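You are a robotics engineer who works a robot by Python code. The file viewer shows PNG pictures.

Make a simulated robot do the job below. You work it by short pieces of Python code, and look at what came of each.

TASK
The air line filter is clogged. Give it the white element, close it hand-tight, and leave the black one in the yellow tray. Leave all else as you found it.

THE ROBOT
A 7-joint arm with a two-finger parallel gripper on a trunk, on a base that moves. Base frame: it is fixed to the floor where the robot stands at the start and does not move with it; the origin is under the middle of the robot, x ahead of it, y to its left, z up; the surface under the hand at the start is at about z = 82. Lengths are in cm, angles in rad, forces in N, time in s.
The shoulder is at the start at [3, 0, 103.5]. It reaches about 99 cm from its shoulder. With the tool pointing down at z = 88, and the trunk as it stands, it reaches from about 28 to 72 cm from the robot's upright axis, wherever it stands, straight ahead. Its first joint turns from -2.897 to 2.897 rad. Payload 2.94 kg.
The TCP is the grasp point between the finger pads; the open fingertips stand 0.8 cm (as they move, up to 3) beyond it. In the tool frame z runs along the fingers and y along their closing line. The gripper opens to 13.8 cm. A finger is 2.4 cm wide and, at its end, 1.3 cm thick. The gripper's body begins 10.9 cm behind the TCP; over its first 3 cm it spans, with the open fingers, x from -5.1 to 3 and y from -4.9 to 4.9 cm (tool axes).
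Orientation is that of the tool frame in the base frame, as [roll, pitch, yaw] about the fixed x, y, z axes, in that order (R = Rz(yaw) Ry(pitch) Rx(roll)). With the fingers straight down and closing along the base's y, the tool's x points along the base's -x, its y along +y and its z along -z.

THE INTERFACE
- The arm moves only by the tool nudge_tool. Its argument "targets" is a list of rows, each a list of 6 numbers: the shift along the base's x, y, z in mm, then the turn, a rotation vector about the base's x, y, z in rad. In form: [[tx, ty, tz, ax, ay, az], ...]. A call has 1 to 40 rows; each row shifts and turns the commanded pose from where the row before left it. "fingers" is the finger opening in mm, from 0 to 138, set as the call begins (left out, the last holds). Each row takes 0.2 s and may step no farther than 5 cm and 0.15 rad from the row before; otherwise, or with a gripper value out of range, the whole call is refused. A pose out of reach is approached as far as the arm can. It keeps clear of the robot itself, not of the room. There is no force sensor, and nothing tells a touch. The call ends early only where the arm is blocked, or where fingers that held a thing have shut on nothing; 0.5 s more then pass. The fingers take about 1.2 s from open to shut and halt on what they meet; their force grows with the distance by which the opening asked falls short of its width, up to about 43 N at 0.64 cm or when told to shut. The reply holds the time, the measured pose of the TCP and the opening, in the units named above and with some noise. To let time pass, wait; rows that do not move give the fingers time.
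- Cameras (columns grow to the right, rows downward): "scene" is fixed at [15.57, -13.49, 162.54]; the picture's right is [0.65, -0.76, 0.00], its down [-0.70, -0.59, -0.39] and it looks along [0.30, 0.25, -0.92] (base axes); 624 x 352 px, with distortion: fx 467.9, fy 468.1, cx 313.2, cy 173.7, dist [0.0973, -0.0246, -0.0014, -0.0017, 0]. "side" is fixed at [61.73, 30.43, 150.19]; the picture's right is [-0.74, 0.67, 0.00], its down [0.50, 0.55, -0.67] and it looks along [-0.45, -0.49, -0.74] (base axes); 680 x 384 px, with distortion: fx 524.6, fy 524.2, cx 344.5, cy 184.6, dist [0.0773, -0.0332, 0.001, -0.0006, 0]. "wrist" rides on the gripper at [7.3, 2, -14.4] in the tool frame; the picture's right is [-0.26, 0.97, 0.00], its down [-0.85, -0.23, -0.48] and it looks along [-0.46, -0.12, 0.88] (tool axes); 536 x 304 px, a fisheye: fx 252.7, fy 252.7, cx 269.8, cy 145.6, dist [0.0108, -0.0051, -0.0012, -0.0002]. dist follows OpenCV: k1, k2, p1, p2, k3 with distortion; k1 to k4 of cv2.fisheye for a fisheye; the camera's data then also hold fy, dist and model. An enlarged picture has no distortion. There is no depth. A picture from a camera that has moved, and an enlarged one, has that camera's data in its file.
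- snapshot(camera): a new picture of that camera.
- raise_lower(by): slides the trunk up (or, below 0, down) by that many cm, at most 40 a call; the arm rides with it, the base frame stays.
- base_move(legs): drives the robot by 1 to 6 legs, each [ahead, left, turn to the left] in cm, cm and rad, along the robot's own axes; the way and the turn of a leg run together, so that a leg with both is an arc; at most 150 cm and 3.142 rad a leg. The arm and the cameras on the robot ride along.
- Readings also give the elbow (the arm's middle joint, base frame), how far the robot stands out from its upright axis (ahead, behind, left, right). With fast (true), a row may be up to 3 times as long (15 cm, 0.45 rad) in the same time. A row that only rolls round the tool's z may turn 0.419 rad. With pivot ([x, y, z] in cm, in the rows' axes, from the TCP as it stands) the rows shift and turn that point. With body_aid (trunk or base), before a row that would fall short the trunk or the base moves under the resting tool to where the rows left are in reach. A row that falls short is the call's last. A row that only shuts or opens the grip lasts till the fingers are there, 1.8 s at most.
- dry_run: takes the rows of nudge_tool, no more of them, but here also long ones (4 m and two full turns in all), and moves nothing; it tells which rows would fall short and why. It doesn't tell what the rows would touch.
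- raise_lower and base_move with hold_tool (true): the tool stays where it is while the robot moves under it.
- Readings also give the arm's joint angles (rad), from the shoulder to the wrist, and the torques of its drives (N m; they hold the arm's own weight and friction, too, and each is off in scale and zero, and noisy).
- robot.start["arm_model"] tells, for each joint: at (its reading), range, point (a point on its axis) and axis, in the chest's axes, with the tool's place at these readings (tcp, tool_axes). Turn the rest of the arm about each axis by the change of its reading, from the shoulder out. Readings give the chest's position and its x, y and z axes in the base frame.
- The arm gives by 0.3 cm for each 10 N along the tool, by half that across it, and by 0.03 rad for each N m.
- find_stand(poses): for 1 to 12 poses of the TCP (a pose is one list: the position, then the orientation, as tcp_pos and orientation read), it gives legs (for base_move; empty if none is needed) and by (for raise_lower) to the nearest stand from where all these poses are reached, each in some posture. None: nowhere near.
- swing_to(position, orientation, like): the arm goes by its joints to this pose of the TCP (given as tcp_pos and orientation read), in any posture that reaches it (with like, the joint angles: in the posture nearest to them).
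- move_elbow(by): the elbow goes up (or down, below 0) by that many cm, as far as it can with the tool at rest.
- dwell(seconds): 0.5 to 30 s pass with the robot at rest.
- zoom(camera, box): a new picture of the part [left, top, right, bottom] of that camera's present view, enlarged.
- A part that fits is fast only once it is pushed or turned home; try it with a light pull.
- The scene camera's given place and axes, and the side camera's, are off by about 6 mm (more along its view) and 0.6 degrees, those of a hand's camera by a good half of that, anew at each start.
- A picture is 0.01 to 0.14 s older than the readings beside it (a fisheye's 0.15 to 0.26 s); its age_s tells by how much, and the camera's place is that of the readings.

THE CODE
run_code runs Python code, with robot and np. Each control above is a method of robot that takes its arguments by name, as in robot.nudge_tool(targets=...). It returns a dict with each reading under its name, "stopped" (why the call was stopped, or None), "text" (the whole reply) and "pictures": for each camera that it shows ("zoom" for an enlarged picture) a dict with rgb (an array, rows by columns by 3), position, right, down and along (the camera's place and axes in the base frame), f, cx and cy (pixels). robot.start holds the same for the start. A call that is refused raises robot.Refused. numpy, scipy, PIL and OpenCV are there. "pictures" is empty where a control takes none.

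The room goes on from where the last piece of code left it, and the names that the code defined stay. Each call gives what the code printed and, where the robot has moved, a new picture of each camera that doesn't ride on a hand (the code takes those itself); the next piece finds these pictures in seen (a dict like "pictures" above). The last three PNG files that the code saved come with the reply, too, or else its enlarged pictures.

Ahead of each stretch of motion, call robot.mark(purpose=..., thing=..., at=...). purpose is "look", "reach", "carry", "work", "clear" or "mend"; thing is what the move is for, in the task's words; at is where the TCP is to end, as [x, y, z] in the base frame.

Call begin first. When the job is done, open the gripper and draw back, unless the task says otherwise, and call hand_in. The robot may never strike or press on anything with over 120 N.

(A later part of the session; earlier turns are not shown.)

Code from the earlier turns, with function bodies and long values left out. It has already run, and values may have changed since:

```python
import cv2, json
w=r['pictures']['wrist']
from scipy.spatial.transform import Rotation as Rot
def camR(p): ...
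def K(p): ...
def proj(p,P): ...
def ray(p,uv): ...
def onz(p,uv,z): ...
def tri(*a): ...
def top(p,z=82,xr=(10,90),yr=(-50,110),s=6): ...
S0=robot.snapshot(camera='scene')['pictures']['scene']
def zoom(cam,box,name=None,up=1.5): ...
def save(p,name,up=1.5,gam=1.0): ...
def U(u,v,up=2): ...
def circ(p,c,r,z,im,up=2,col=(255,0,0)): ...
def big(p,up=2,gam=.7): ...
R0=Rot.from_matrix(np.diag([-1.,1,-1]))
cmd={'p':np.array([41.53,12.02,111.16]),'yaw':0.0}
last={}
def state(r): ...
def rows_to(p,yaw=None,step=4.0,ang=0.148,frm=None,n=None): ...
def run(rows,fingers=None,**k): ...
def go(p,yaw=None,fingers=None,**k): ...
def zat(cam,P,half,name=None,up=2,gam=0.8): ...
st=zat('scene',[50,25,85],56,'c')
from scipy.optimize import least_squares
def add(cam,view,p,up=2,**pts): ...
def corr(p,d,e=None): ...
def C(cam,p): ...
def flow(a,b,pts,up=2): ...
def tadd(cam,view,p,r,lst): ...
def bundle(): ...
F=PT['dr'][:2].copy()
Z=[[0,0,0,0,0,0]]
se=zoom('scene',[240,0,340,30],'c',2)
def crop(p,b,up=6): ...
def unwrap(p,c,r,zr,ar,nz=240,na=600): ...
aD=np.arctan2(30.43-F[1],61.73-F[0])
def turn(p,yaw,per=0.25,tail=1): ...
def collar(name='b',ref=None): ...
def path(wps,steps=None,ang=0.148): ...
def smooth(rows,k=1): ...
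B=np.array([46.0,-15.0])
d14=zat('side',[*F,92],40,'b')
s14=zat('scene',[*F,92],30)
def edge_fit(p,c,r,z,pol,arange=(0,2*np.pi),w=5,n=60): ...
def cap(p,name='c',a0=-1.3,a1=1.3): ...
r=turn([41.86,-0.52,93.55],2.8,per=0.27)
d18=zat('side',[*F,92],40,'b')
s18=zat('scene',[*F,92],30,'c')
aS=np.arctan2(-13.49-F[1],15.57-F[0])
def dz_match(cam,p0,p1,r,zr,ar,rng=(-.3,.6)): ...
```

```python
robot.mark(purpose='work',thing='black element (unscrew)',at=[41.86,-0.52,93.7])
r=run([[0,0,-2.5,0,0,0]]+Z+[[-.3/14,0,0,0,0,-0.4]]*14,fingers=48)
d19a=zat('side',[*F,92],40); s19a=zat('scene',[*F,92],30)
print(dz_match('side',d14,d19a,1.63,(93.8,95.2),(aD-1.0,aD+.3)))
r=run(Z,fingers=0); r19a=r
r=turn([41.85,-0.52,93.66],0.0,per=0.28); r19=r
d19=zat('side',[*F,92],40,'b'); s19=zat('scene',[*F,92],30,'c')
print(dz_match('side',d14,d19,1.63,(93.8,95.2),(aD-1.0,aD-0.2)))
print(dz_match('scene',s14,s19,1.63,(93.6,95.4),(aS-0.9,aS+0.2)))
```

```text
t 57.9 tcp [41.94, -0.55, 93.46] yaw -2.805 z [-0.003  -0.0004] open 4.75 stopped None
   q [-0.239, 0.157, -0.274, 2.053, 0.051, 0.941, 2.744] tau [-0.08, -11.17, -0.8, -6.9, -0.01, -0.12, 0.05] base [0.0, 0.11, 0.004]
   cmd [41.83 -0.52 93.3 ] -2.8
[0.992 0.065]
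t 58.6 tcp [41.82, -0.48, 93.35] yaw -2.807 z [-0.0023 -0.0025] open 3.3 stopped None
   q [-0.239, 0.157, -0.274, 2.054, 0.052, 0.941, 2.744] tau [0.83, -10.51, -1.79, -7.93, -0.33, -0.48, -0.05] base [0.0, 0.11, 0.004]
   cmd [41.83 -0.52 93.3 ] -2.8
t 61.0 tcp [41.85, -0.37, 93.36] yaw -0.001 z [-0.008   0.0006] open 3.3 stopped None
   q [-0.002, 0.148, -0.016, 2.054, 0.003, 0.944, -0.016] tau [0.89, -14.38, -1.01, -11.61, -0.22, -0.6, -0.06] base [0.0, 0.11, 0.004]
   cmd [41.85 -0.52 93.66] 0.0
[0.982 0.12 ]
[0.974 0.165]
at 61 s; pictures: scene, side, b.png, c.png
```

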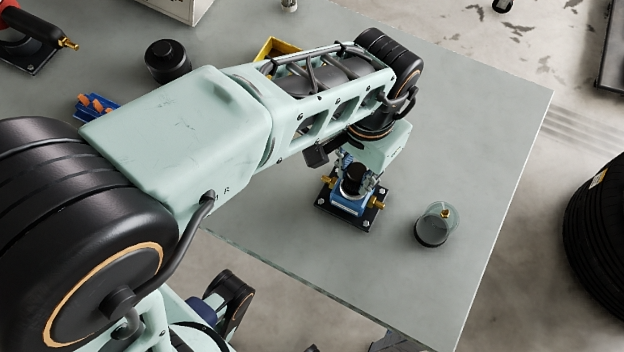

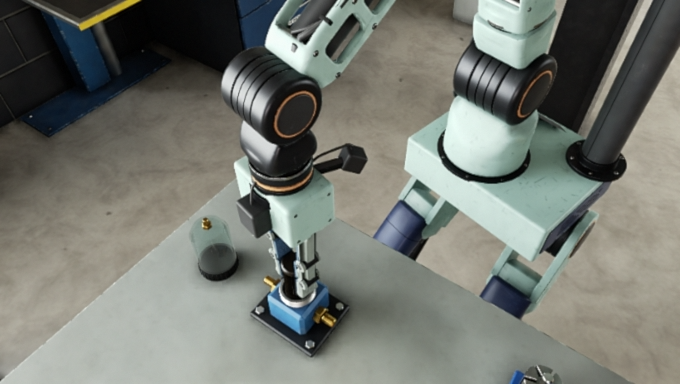

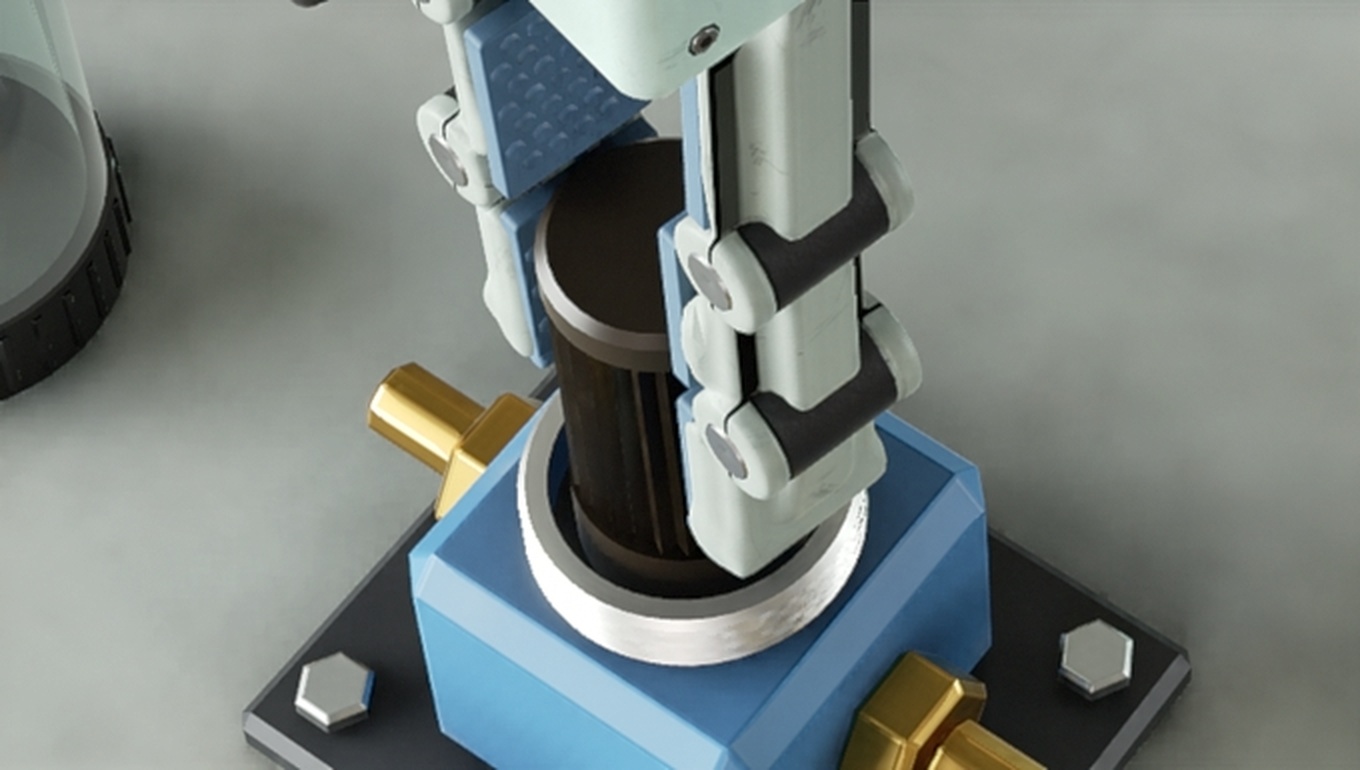

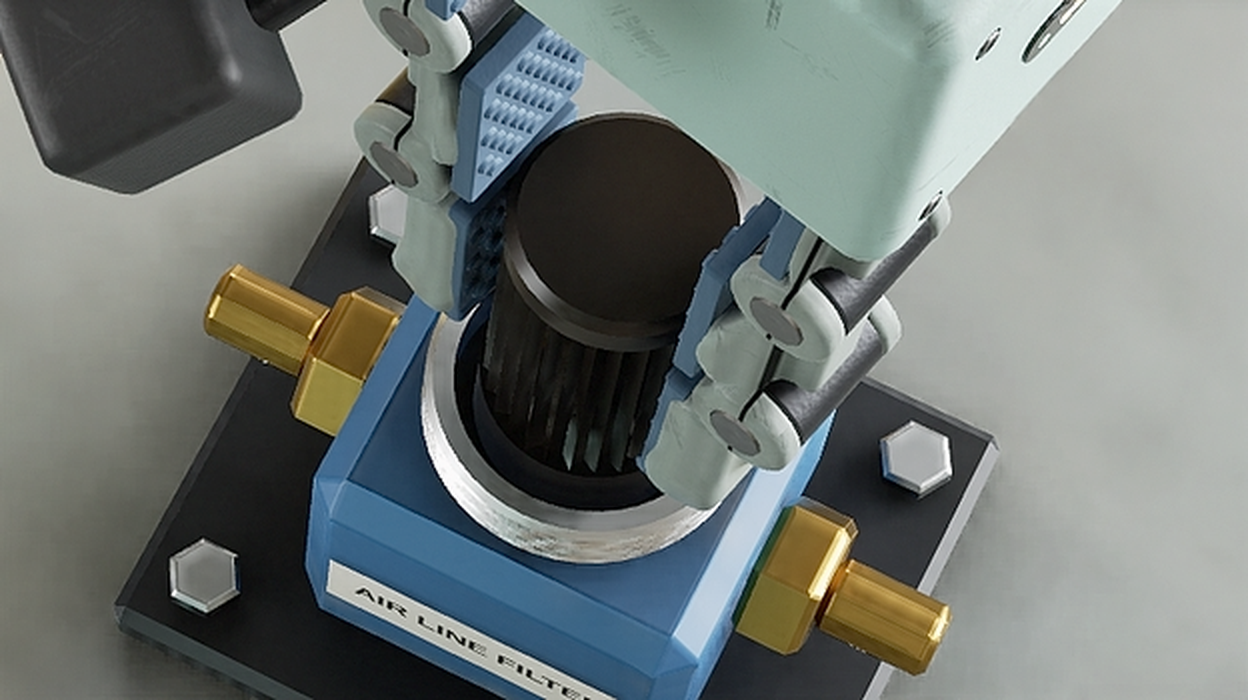

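```python
r=turn([41.85,-0.5,93.75],2.8,per=0.28); r20=r
d20=zat('side',[*F,92],40,'b'); s20=zat('scene',[*F,92],30)
print(dz_match('side',d14,d20,1.63,(93.8,95.2),(aD-1.2,aD-0.7),(-.3,1)))
print(dz_match('scene',s14,s20,1.63,(93.6,95.4),(aS-0.9,aS+0.2),(-.3,1)))
```

```text
t 63.5 tcp [41.93, -0.55, 93.53] yaw 2.800 z [ 0.001  -0.0031] open 3.3 stopped None
   q [0.225, 0.147, 0.23, 2.059, -0.044, 0.939, -2.77] tau [-0.66, -14.75, 0.56, -10.83, 0.34, 0.03, 0.05] base [0.0, 0.11, 0.004]
   cmd [41.85 -0.5  93.75] 2.8
[0.99  0.195]
[0.988 0.21 ]
at 63 s; pictures: scene, side, b.png
```

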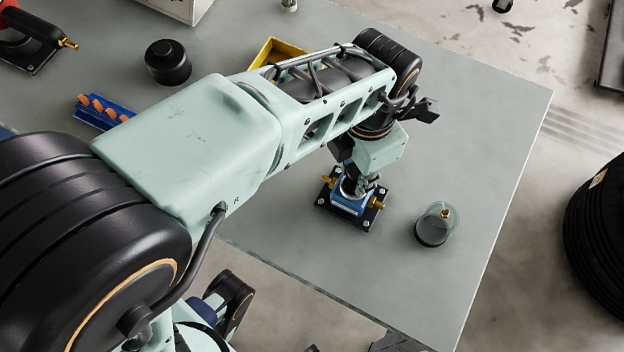

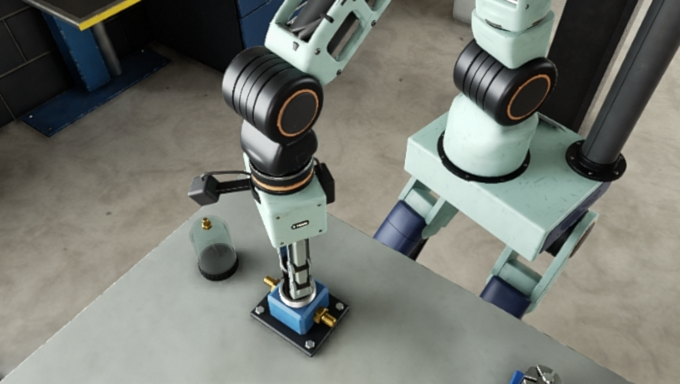

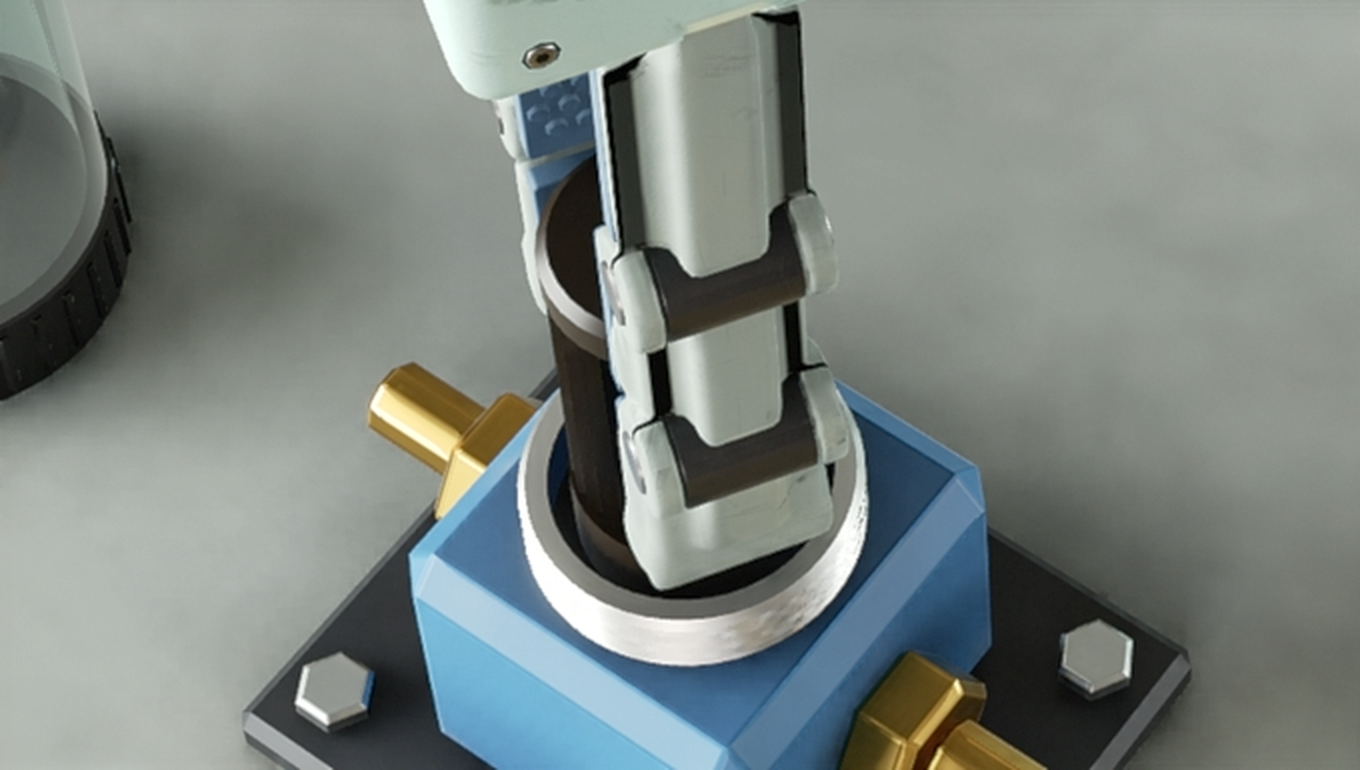

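```python
robot.mark(purpose='work',thing='black element (unscrew)',at=[41.86,-0.52,93.8])
r=run([[0,0,-3.2,0,0,0]]+Z+[[-.5/14,0,0,0,0,-0.4]]*14,fingers=48)
r=run(Z,fingers=0); r21a=r
r=turn([41.85,-0.52,93.8],0.0,per=0.28); r21=r
d21=zat('side',[*F,92],40,'b'); s21=zat('scene',[*F,92],30)
print(dz_match('side',d14,d21,1.63,(93.8,95.2),(aD-1.0,aD-0.2),(-.3,1.2)))
print(dz_match('scene',s14,s21,1.63,(93.6,95.4),(aS-0.9,aS+0.2),(-.3,1.2)))
```

```text
t 67.1 tcp [41.89, -0.55, 93.58] yaw -2.808 z [-0.0056  0.0008] open 4.86 stopped None
   q [-0.237, 0.152, -0.272, 2.053, 0.051, 0.946, 2.747] tau [0.17, -10.04, -1.09, -7.45, 0.15, -0.1, -0.02] base [0.0, 0.11, 0.004]
   cmd [41.8  -0.5  93.43] -2.8
t 67.8 tcp [41.9, -0.54, 93.57] yaw -2.801 z [-0.0046  0.0011] open 3.27 stopped None
   q [-0.236, 0.152, -0.271, 2.053, 0.051, 0.946, 2.74] tau [0.31, -10.5, -1.18, -7.34, 0.02, -0.09, -0.05] base [0.0, 0.11, 0.004]
   cmd [41.8  -0.5  93.43] -2.8
t 70.3 tcp [41.88, -0.51, 93.75] yaw -0.005 z [-0.001   0.0004] open 3.27 stopped None
   q [-0.003, 0.141, -0.017, 2.058, 0.002, 0.942, -0.012] tau [0.49, -13.76, -0.68, -10.75, -0.03, -0.31, -0.05] base [0.0, 0.11, 0.004]
   cmd [41.85 -0.52 93.8 ] 0.0
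[0.991 0.255]
[0.981 0.29 ]
at 70 s; pictures: scene, side, b.png
```

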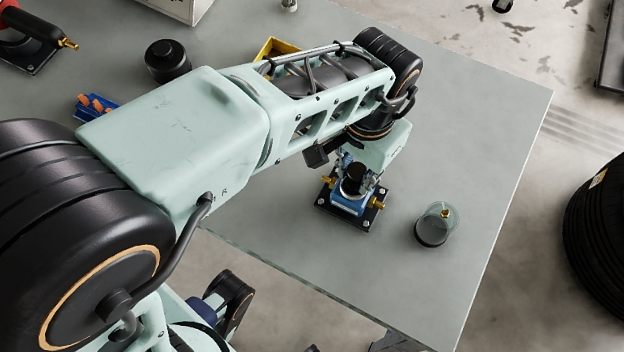

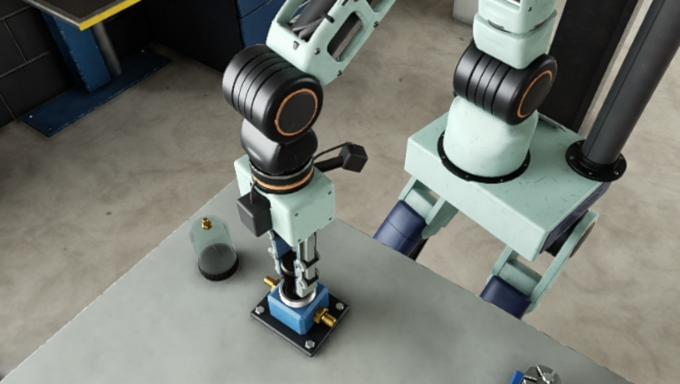

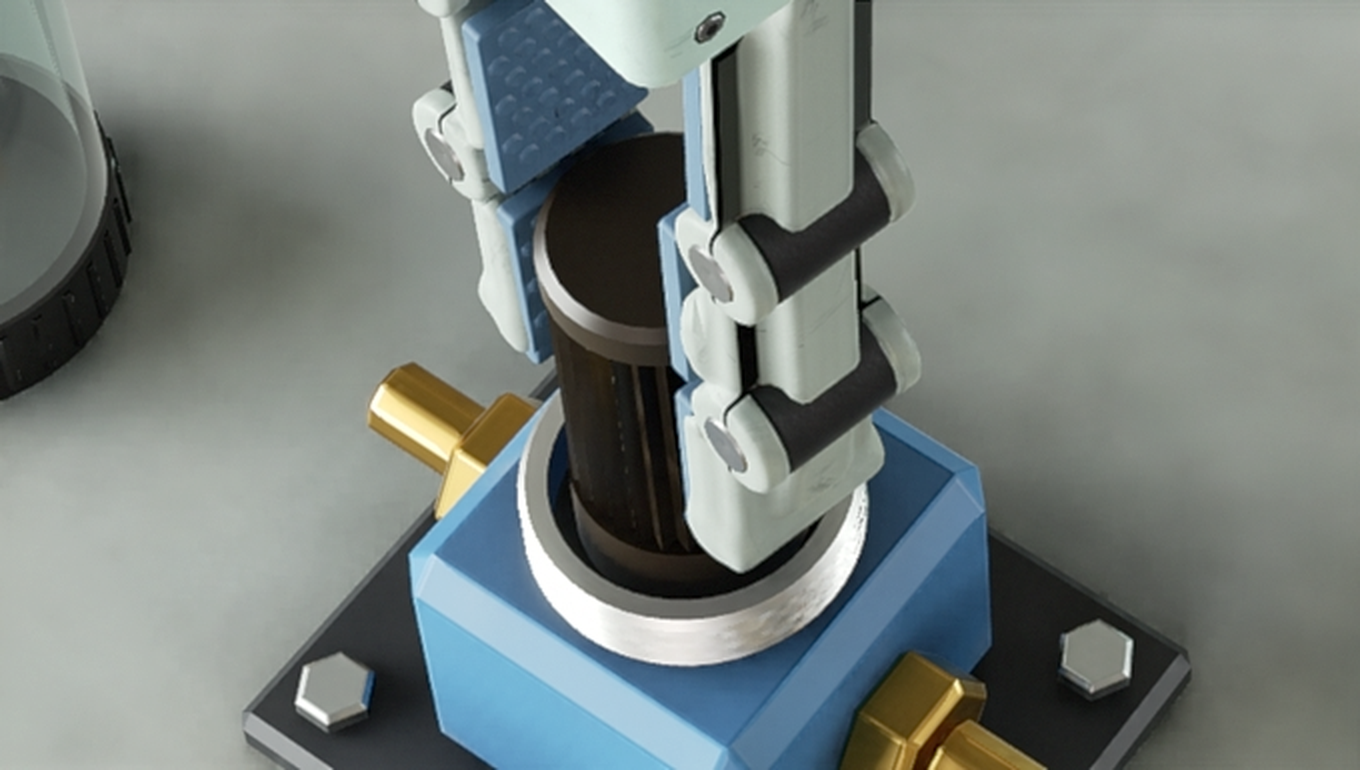

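```python
r=turn([41.85,-0.52,93.86],1.7,per=0.29); r22=r
if r['joint torques'][1]<-12.3:
    r=turn([41.85,-0.52,93.9],2.8,per=0.28); r22=r
d22=zat('side',[*F,92],40,'b'); s22=zat('scene',[*F,92],30)
print(dz_match('side',d14,d22,1.63,(93.8,95.2),(aD-1.2,aD-0.7),(-.3,1.2)),dz_match('side',d14,d22,1.63,(93.8,95.2),(aD-.2,aD+0.5),(-.3,1.2)))
print(dz_match('scene',s14,s22,1.63,(93.6,95.4),(aS-0.9,aS+0.2),(-.3,1.2)))
```

```text
t 71.9 tcp [41.9, -0.52, 93.79] yaw 1.697 z [0.0006 0.0001] open 3.27 stopped None
   q [0.131, 0.141, 0.127, 2.056, -0.024, 0.944, -1.688] tau [0.43, -14.53, -0.68, -12.05, -0.04, -0.3, 0.01] base [0.0, 0.11, 0.004]
   cmd [41.85 -0.52 93.86] 1.7
t 73.1 tcp [41.95, -0.56, 93.71] yaw 2.798 z [0.0002 0.0006] open 3.27 stopped None
   q [0.22, 0.143, 0.222, 2.056, -0.038, 0.944, -2.775] tau [0.34, -14.86, -0.37, -12.09, 0.06, -0.51, 0.04] base [0.0, 0.11, 0.004]
   cmd [41.85 -0.52 93.9 ] 2.8
[0.977 0.32 ] [0.182 0.365]
[0.976 0.36 ]
at 73 s; pictures: scene, side, b.png
```

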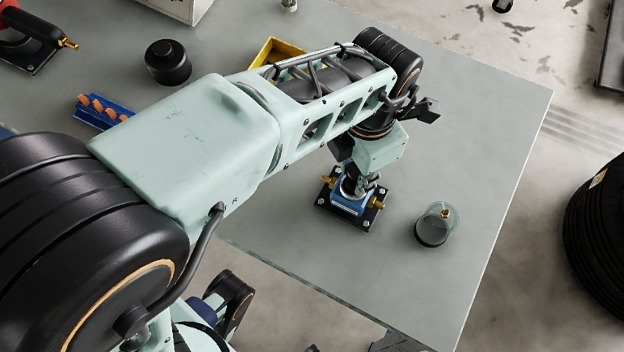

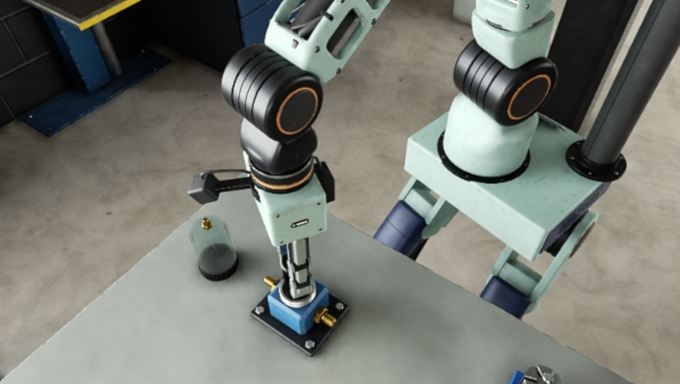

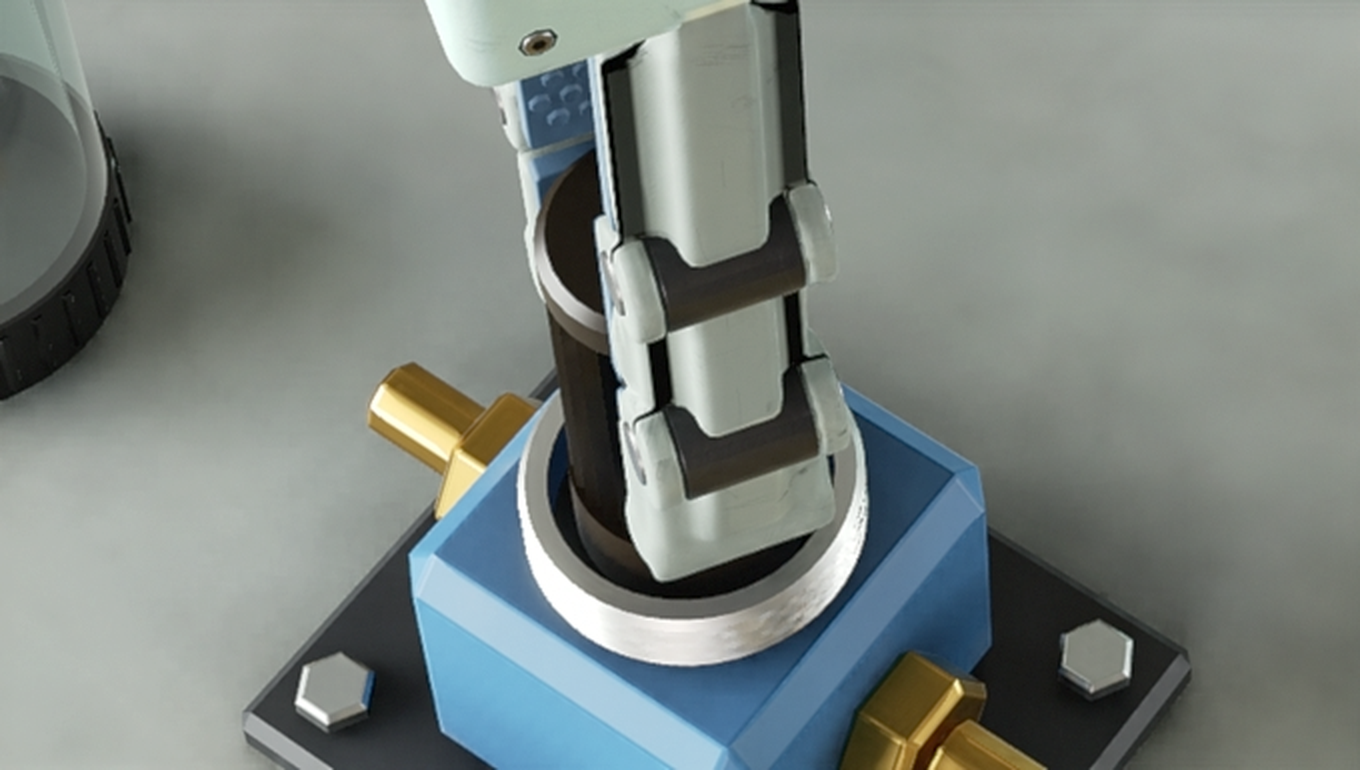

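```python
robot.mark(purpose='work',thing='black element (unscrew)',at=[41.86,-0.52,94.0])
r=run([[0,0,-3.3,0,0,0]]+Z+[[-.5/14,0,0,0,0,-0.4]]*14,fingers=48)
r=run(Z,fingers=0); r23a=r
for z,y in ((93.93,0.0),(94.02,2.4)):
    r=turn([41.85,-0.52,z],y,per=0.28); r23=r
    if r['joint torques'][1]>-12.3: break
d23=zat('side',[*F,92],40,'b'); s23=zat('scene',[*F,92],30)
print(dz_match('side',d14,d23,1.63,(93.8,95.2),(aD-1.2,aD-0.7),(-.3,1.2)))
print(dz_match('scene',s14,s23,1.63,(93.6,95.4),(aS-0.9,aS+0.2),(-.3,1.2)))
```

```text
t 76.8 tcp [41.99, -0.56, 93.81] yaw -2.811 z [-0.0002  0.0006] open 4.81 stopped None
   q [-0.244, 0.15, -0.278, 2.049, 0.049, 0.951, 2.751] tau [0.58, -10.49, -1.11, -7.23, 0.16, -0.15, -0.05] base [0.0, 0.11, 0.004]
   cmd [41.8  -0.52 93.57] -2.8
t 77.5 tcp [41.99, -0.57, 93.8] yaw -2.809 z [-0.0002  0.0006] open 3.19 stopped None
   q [-0.243, 0.15, -0.276, 2.049, 0.051, 0.951, 2.747] tau [0.44, -10.71, -1.39, -7.33, -0.13, -0.17, -0.04] base [0.0, 0.11, 0.004]
   cmd [41.8  -0.52 93.57] -2.8
t 79.9 tcp [41.66, -0.54, 93.78] yaw -0.001 z [-0.007   0.0006] open 3.19 stopped None
   q [-0.012, 0.141, -0.026, 2.051, 0.005, 0.955, -0.016] tau [0.34, -13.07, 0.01, -11.49, 0.27, -0.99, -0.04] base [0.0, 0.11, 0.004]
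   cmd [41.85 -0.52 93.93] 0.0
t 82.1 tcp [41.95, -0.4, 94.19] yaw 2.396 z [ 0.0048 -0.0022] open 3.19 stopped None
   q [0.178, 0.134, 0.18, 2.049, -0.031, 0.955, -2.377] tau [-0.27, -10.21, 0.4, -7.12, 0.62, -0.18, -0.01] base [0.0, 0.11, 0.004]
   cmd [41.85 -0.52 94.02] 2.4
[0.261 0.11 ]
[0.776 0.81 ]
at 82 s; pictures: scene, side, b.png
```

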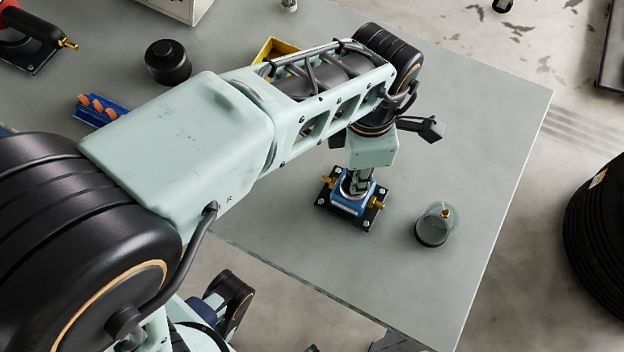

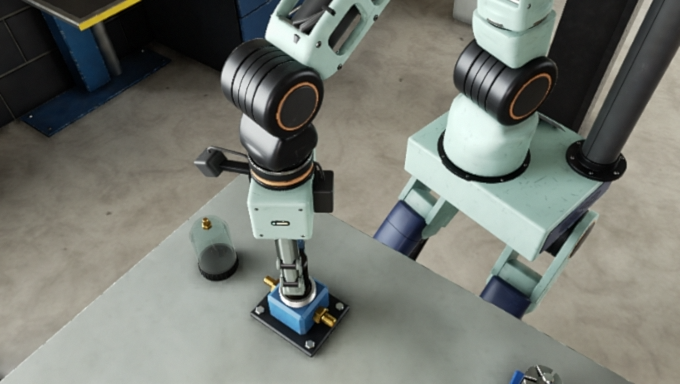

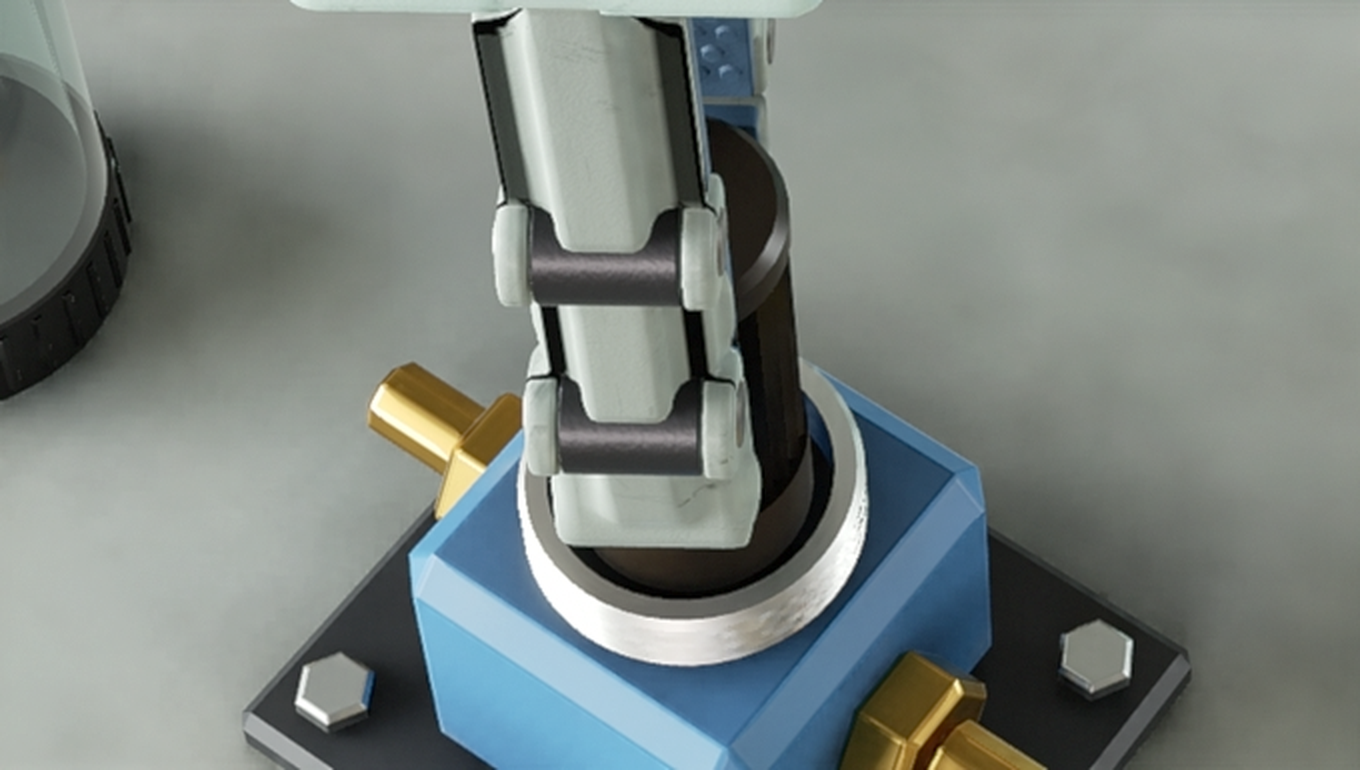

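```python
p=C('scene',st)
nl=onz(p,U(335,492),82.25); nr=onz(p,U(688,655),82.25); print(nl,nr)
for z in (85.5,86,86.5): print(z,[np.round(onz(p,U(*q),z)[:2],2) for q in ((316,430),(690,597),(590,35))])
p=C('scene',se)
pts=[(521,170),(537,200),(570,221),(615,228),(660,218),(695,194),(710,162)]
P=np.array([onz(p,U(*q),82.25)[:2] for q in pts]); s=least_squares(lambda x:np.linalg.norm(P-x[:2],axis=1)-x[2],[69,34,1.6]); print(s.x,s.fun)
E=s.x[:2]
d=np.r_[E,88.3]-cmd['p']
print(robot.dry_run(targets=[[0,0,70,0,0,0],[d[0]*10,d[1]*10,-40,0,0,0.4],[0,0,d[2]*10-30,0,0,0]])['text'])
```

```text
[40.87599539 28.93477111 82.25      ] [43.76452237 16.76081478 82.25      ]
85.5 [array([41.  , 29.14]), array([44.08, 16.74]), array([57.29, 32.84])]
86 [array([40.84, 28.86]), array([43.89, 16.54]), array([57.02, 32.53])]
86.5 [array([40.67, 28.57]), array([43.7 , 16.34]), array([56.75, 32.23])]
[-17223.78782088 -16668.16480869  24041.82675125] [ 0.73424315  0.05777851 -0.43614296 -0.63533083 -0.46305884  0.02679344
  0.71571646]
Traceback (most recent call last):
  File "code38", line 10, in <module>
    print(robot.dry_run(targets=[[0,0,70,0,0,0],[d[0]*10,d[1]*10,-40,0,0,0.4],[0,0,d[2]*10-30,0,0,0]])['text'])
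          ~~~~~~~~~~~~~^^^^^^^^^^^^^^^^^^^^^^^^^^^^^^^^^^^^^^^^^^^^^^^^^^^^^^^^^^^^^^^^^^^^^^^^^^^^^^^
Refused: -172656.37820883494 is not a number from -1500 to 1500
at 82 s; pictures: none, as the robot has not moved
```

```python
print(P)
s=least_squares(lambda x:np.linalg.norm(P-x[:2],axis=1)-1.63,P.mean(0)+[.8,.8]); print(s.x,s.fun)
E=s.x[:2]
d=np.r_[E,88.3]-cmd['p']
print(robot.dry_run(targets=[[0,0,70,0,0,0],[d[0]*10,d[1]*10,-40,0,0,0.4],[0,0,d[2]*10-30,0,0,0]])['text'])
```

```text
[[66.23461866 38.11733934]
 [65.92306166 37.46625812]
 [65.9501559  36.72738117]
 [66.33990058 36.03730602]
 [67.00782259 35.5938763 ]
 [67.79561789 35.48341691]
 [68.49437571 35.75164062]]
[67.53953211 37.11292901] [ 0.01670557  0.02463535  0.00547053 -0.01876426 -0.02057894  0.01951193
  0.03277852]
would fall short: row 2, 3 (row 2: the arm is stretched; short by 7.3 cm and 0.052 rad; no clear posture reaches the last pose from here; it does with the base 7.1 cm ahead and 7.1 to the left; it does with the tool turned by [0.489, -0.175, 0.0] rad about the base axes; with body_aid the robot looks for a place from which the rows are in reach)
at 82 s; pictures: scene, side
```

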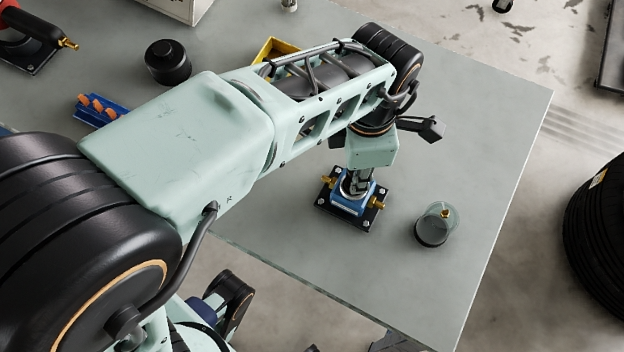

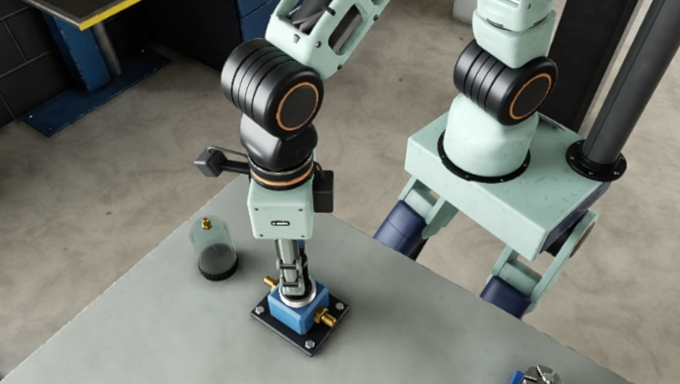

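```python
def ori(yaw): return list((Rot.from_euler('z',yaw)*R0).as_euler('xyz'))
poses=[[*E,88.3,*ori(2.6)],[*E,96,*ori(2.6)],[*F,93,*ori(2.6)],[*F,102,*ori(2.6)],[*B,87.4,*ori(2.6)],[50.3,24.6,88.7,*ori(2.6)]]
print(robot.find_stand(poses=[[float(v) for v in q] for q in poses])['text'])
print(last['text'])
dT=zoom('side',[350,90,680,384],'a',2); sT=zoom('scene',[100,200,480,352],'b',2); wT=zoom('wrist',[0,0,536,304],'c',2)
```

```text
legs: [[22.5, 22.5, 0.0], [0.0, 0.0, 0.262]]
by: -20.0
clock: 82.1
tcp_pos: [41.95, -0.4, 94.19]
orientation: [-3.14, -0.005, -0.746]
opening: 3.19
joint angles: [0.178, 0.134, 0.18, 2.049, -0.031, 0.955, -2.377]
joint torques: [-0.27, -10.21, 0.4, -7.12, 0.62, -0.18, -0.01]
elbow: [11.29, -0.8, 138.77]
joints allow a turn about the tool's z of: [5.411, -0.698]
trunk travel left (down, up): [-25.5, 19.9]
robot x, y, heading: [0.0, 0.11, 0.004]
stands out: [47.8, 28.3, 28.3, 28.3]
chest position: [-0.05, -0.03, 103.44]
chest axes: [[1.0, 0.0, 0.0003], [0.0, 1.0, 0.0002], [-0.0003, -0.0002, 1.0]]
at 82 s; pictures: scene, side, a.png, b.png, c.png
```

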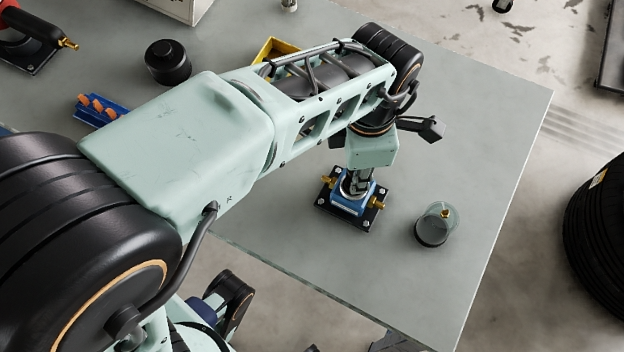

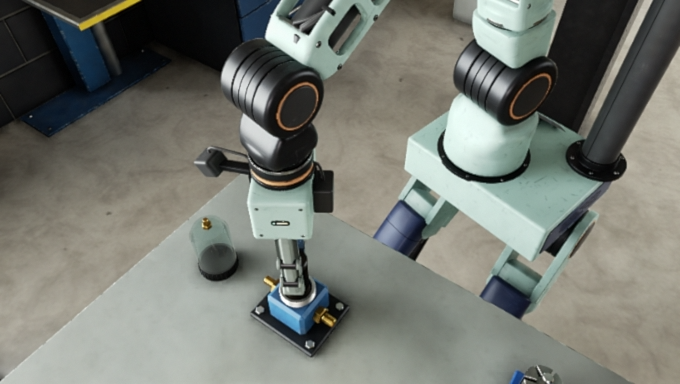

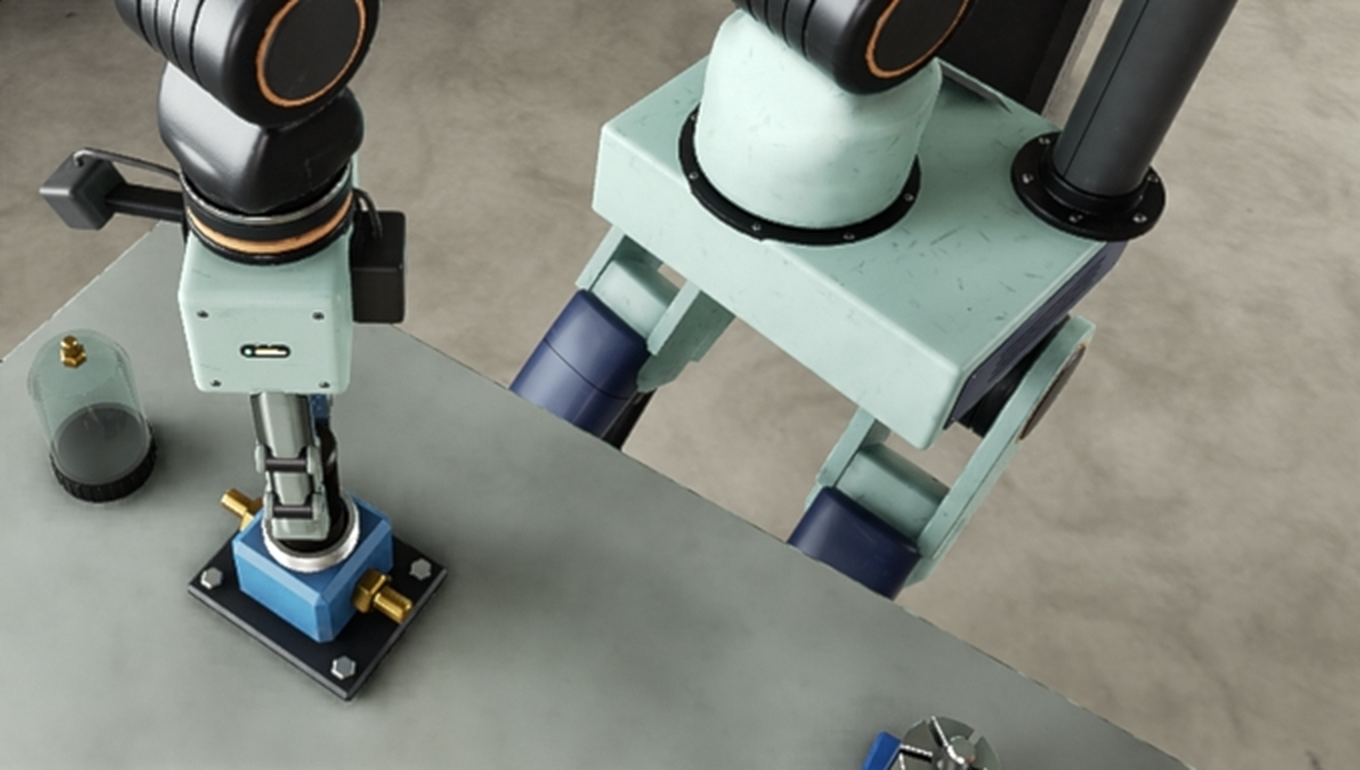

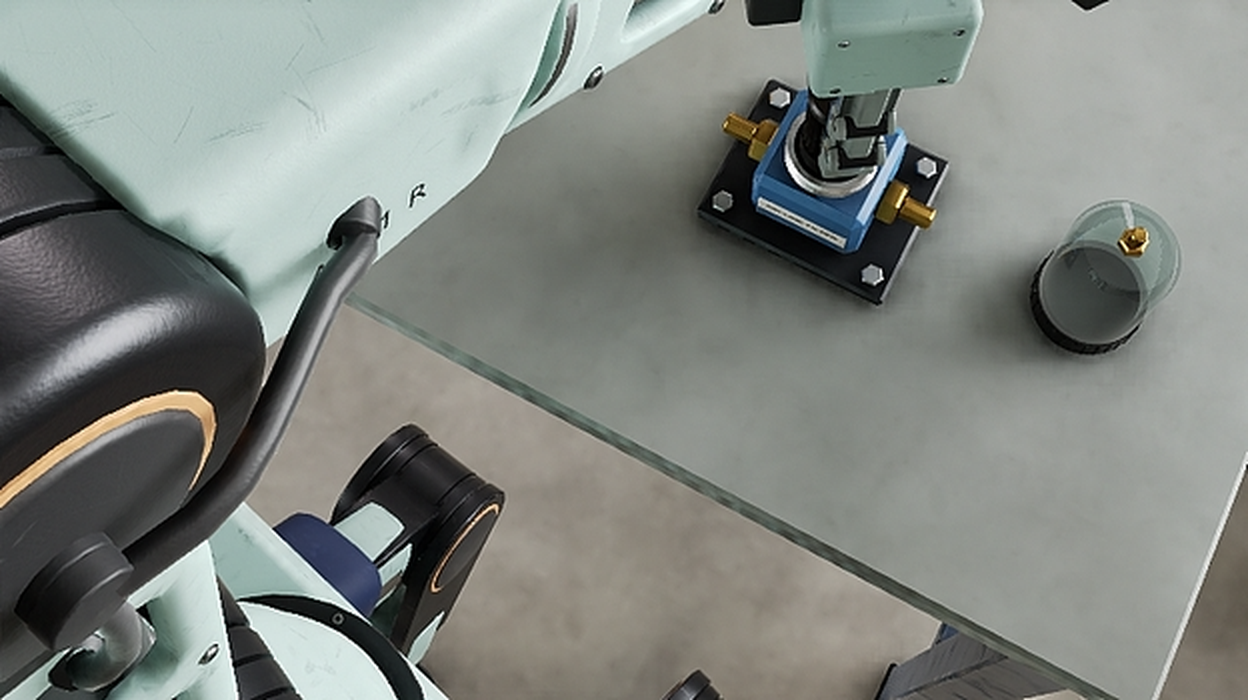

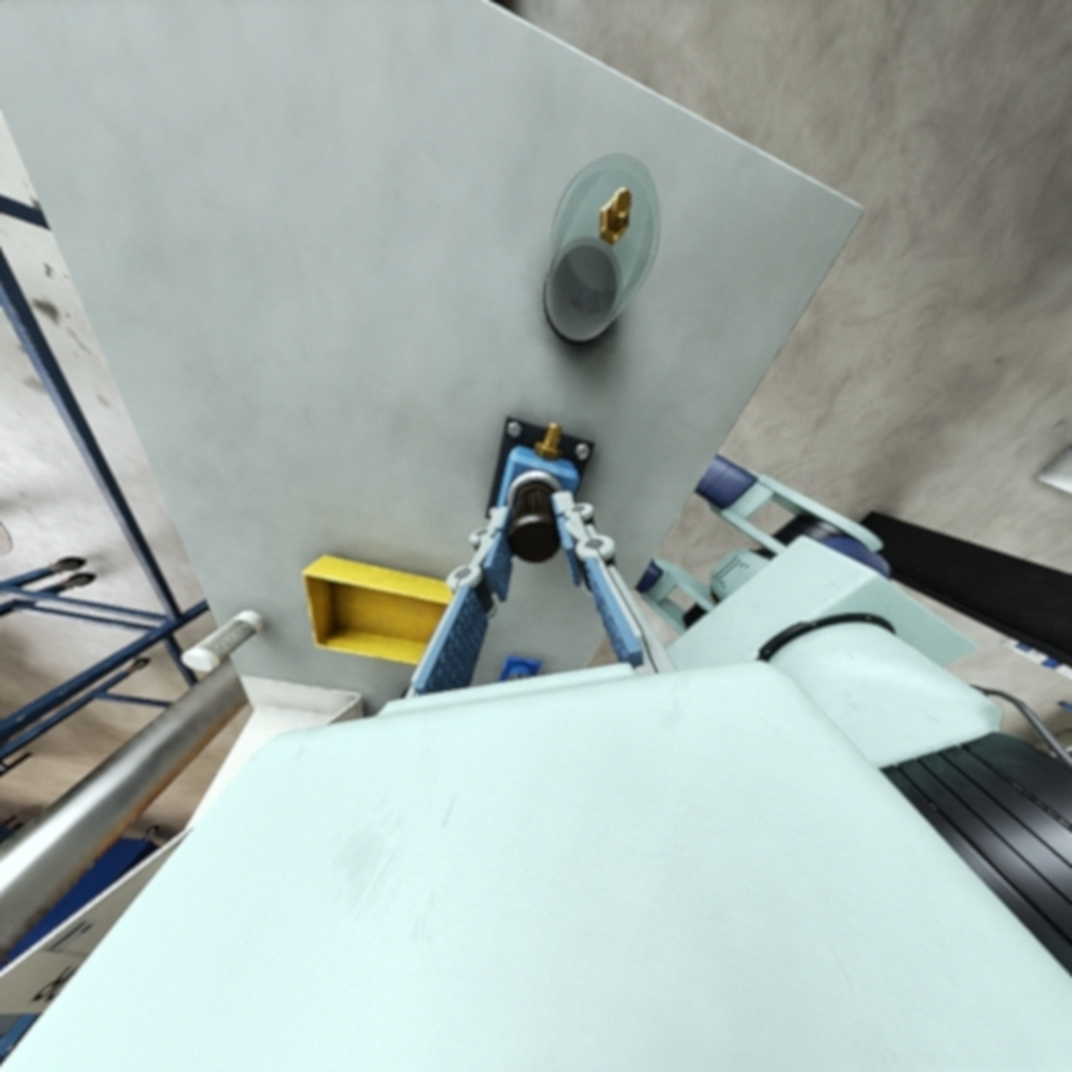

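```python
cd,cw,cs=C('side',dT),C('wrist',wT),C('scene',sT)
a=tri((cd,U(603,127)),(cw,U(880,574))); b=tri((cd,U(594,207)),(cw,U(803,537))); print('FR top',a,'bot',b)
print('FL top',onz(cd,U(960,372),a[0][2]),'bot',onz(cd,U(927,447),b[0][2]))
print('thigh',tri((cd,U(580,291)),(cw,U(757,476))))
e1=onz(cd,U(400,327),82.25); e2=onz(cd,U(1180,765),82.25); t=(e2-e1)[:2]; t/=np.linalg.norm(t); nrm=np.array([t[1],-t[0]]); print(e1,e2,nrm,nrm@e1[:2])
for z in (30,40,50): print('knee',z,onz(cs,U(455,455),z))
print('pole foot',onz(C('wrist',w),U(936,487),0))
print('blue foot',onz(C('scene',S0),(78,192),0),onz(C('scene',S0),(50,158),20), 'grey leg', onz(C('scene',S0),(372,347),0))
wL=zoom('wrist',[60,130,260,304],'c',2)
save(seen['scene'],'a',2)
```

```text
FR top (array([  8.05367571, -12.04891015,  87.5266075 ]), [0.6, 0.6]) bot (array([  7.57076071, -12.1535657 ,  79.09703145]), [0.37, 0.37])
FL top [ 8.41518532 15.9185853  87.5266075 ] bot [ 7.6213242  15.83309369 79.09703145]
thigh (array([ -2.83085099, -20.62439808,  53.5934134 ]), [0.06, 0.06])
[ 26.9127266  -10.93274951  82.25      ] [16.63638827 35.75405129 82.25      ] [0.97662145 0.21496638] 23.933372514374128
knee 30 [20.78775328 17.09078368 30.        ]
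knee 40 [20.35935884 14.73128083 40.        ]
knee 50 [19.93096439 12.37177797 50.        ]
pole foot [267.58812017 168.25866329   0.        ]
blue foot [ 6.99982958 90.216704    0.        ] [ 9.8809924  93.37131946 20.        ] grey leg [ 33.95033077 -23.53703245   0.        ]
at 82 s; pictures: c.png, a.png
```

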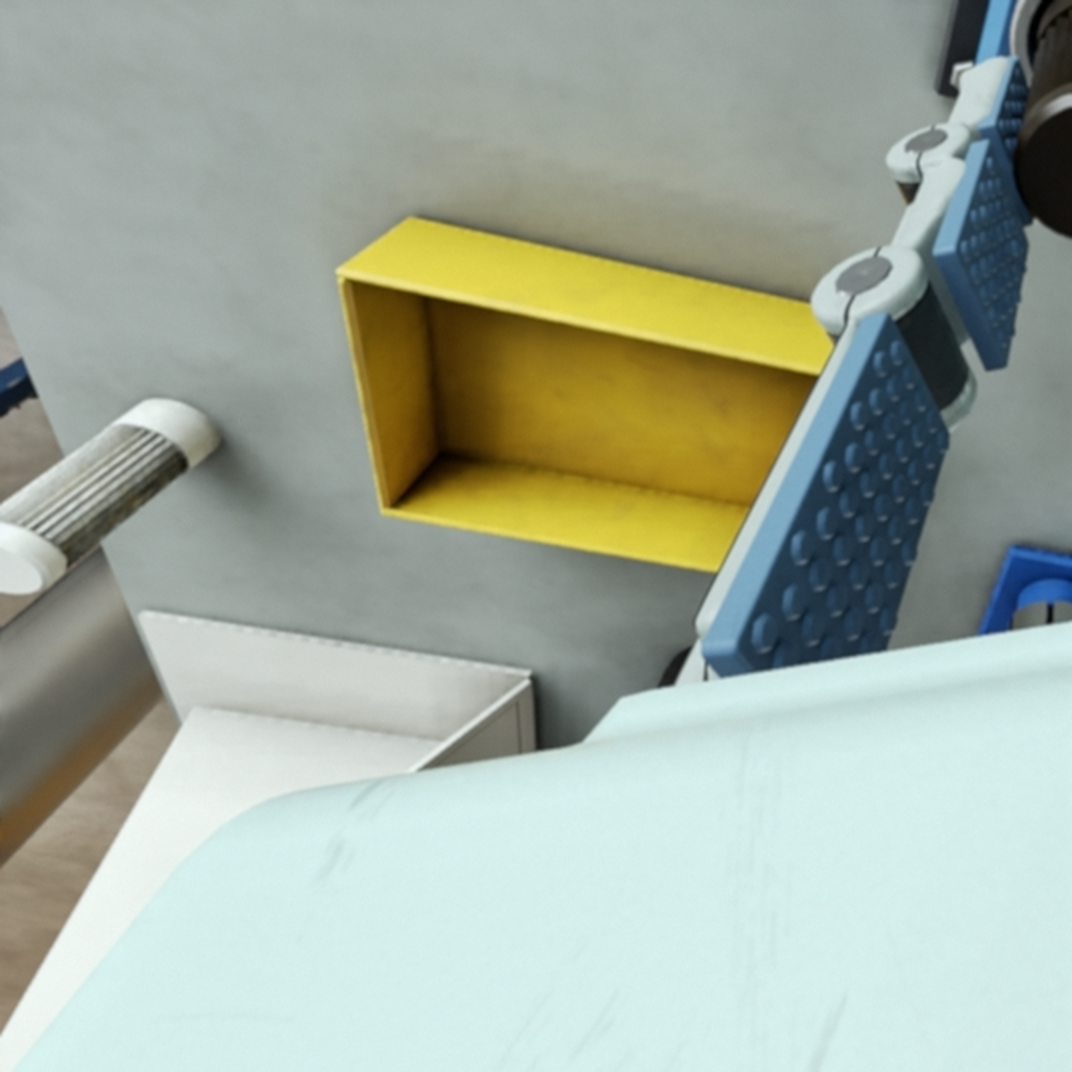

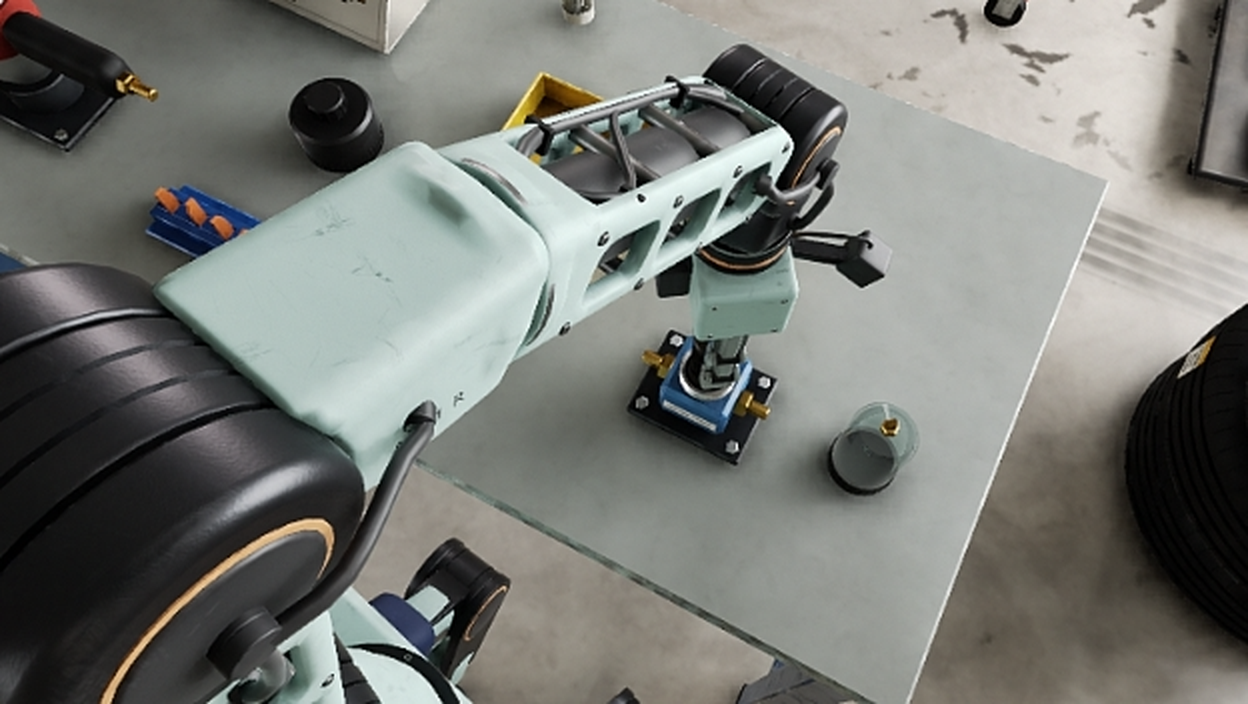

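```python
T=np.array([50.4,24.6])
robot.mark(purpose='carry',thing='black element to the yellow tray',at=[*T,89.0])
r=run(smooth(path([[41.8,-0.58,96],[41.8,-0.58,102.5]],[1,2.2]))+Z); r24=r
d24=zat('side',[*F,94],45,'a',gam=.6); s24=zat('scene',[*F,92],34,'b',gam=.6); w24=zat('wrist',[*F,94],62,'c',gam=.6)
```

```text
t 83.7 tcp [41.96, -0.4, 102.92] yaw 2.392 z [0.0046 0.0006] open 3.19 stopped None
   q [0.185, 0.042, 0.178, 1.894, -0.007, 1.203, -2.398] tau [0.03, -9.19, -0.7, -8.31, 0.05, -0.05, 0.04] base [0.0, 0.11, 0.004]
   cmd [ 41.8   -0.58 102.5 ] 2.4
at 84 s; pictures: scene, side, a.png, b.png, c.png
```

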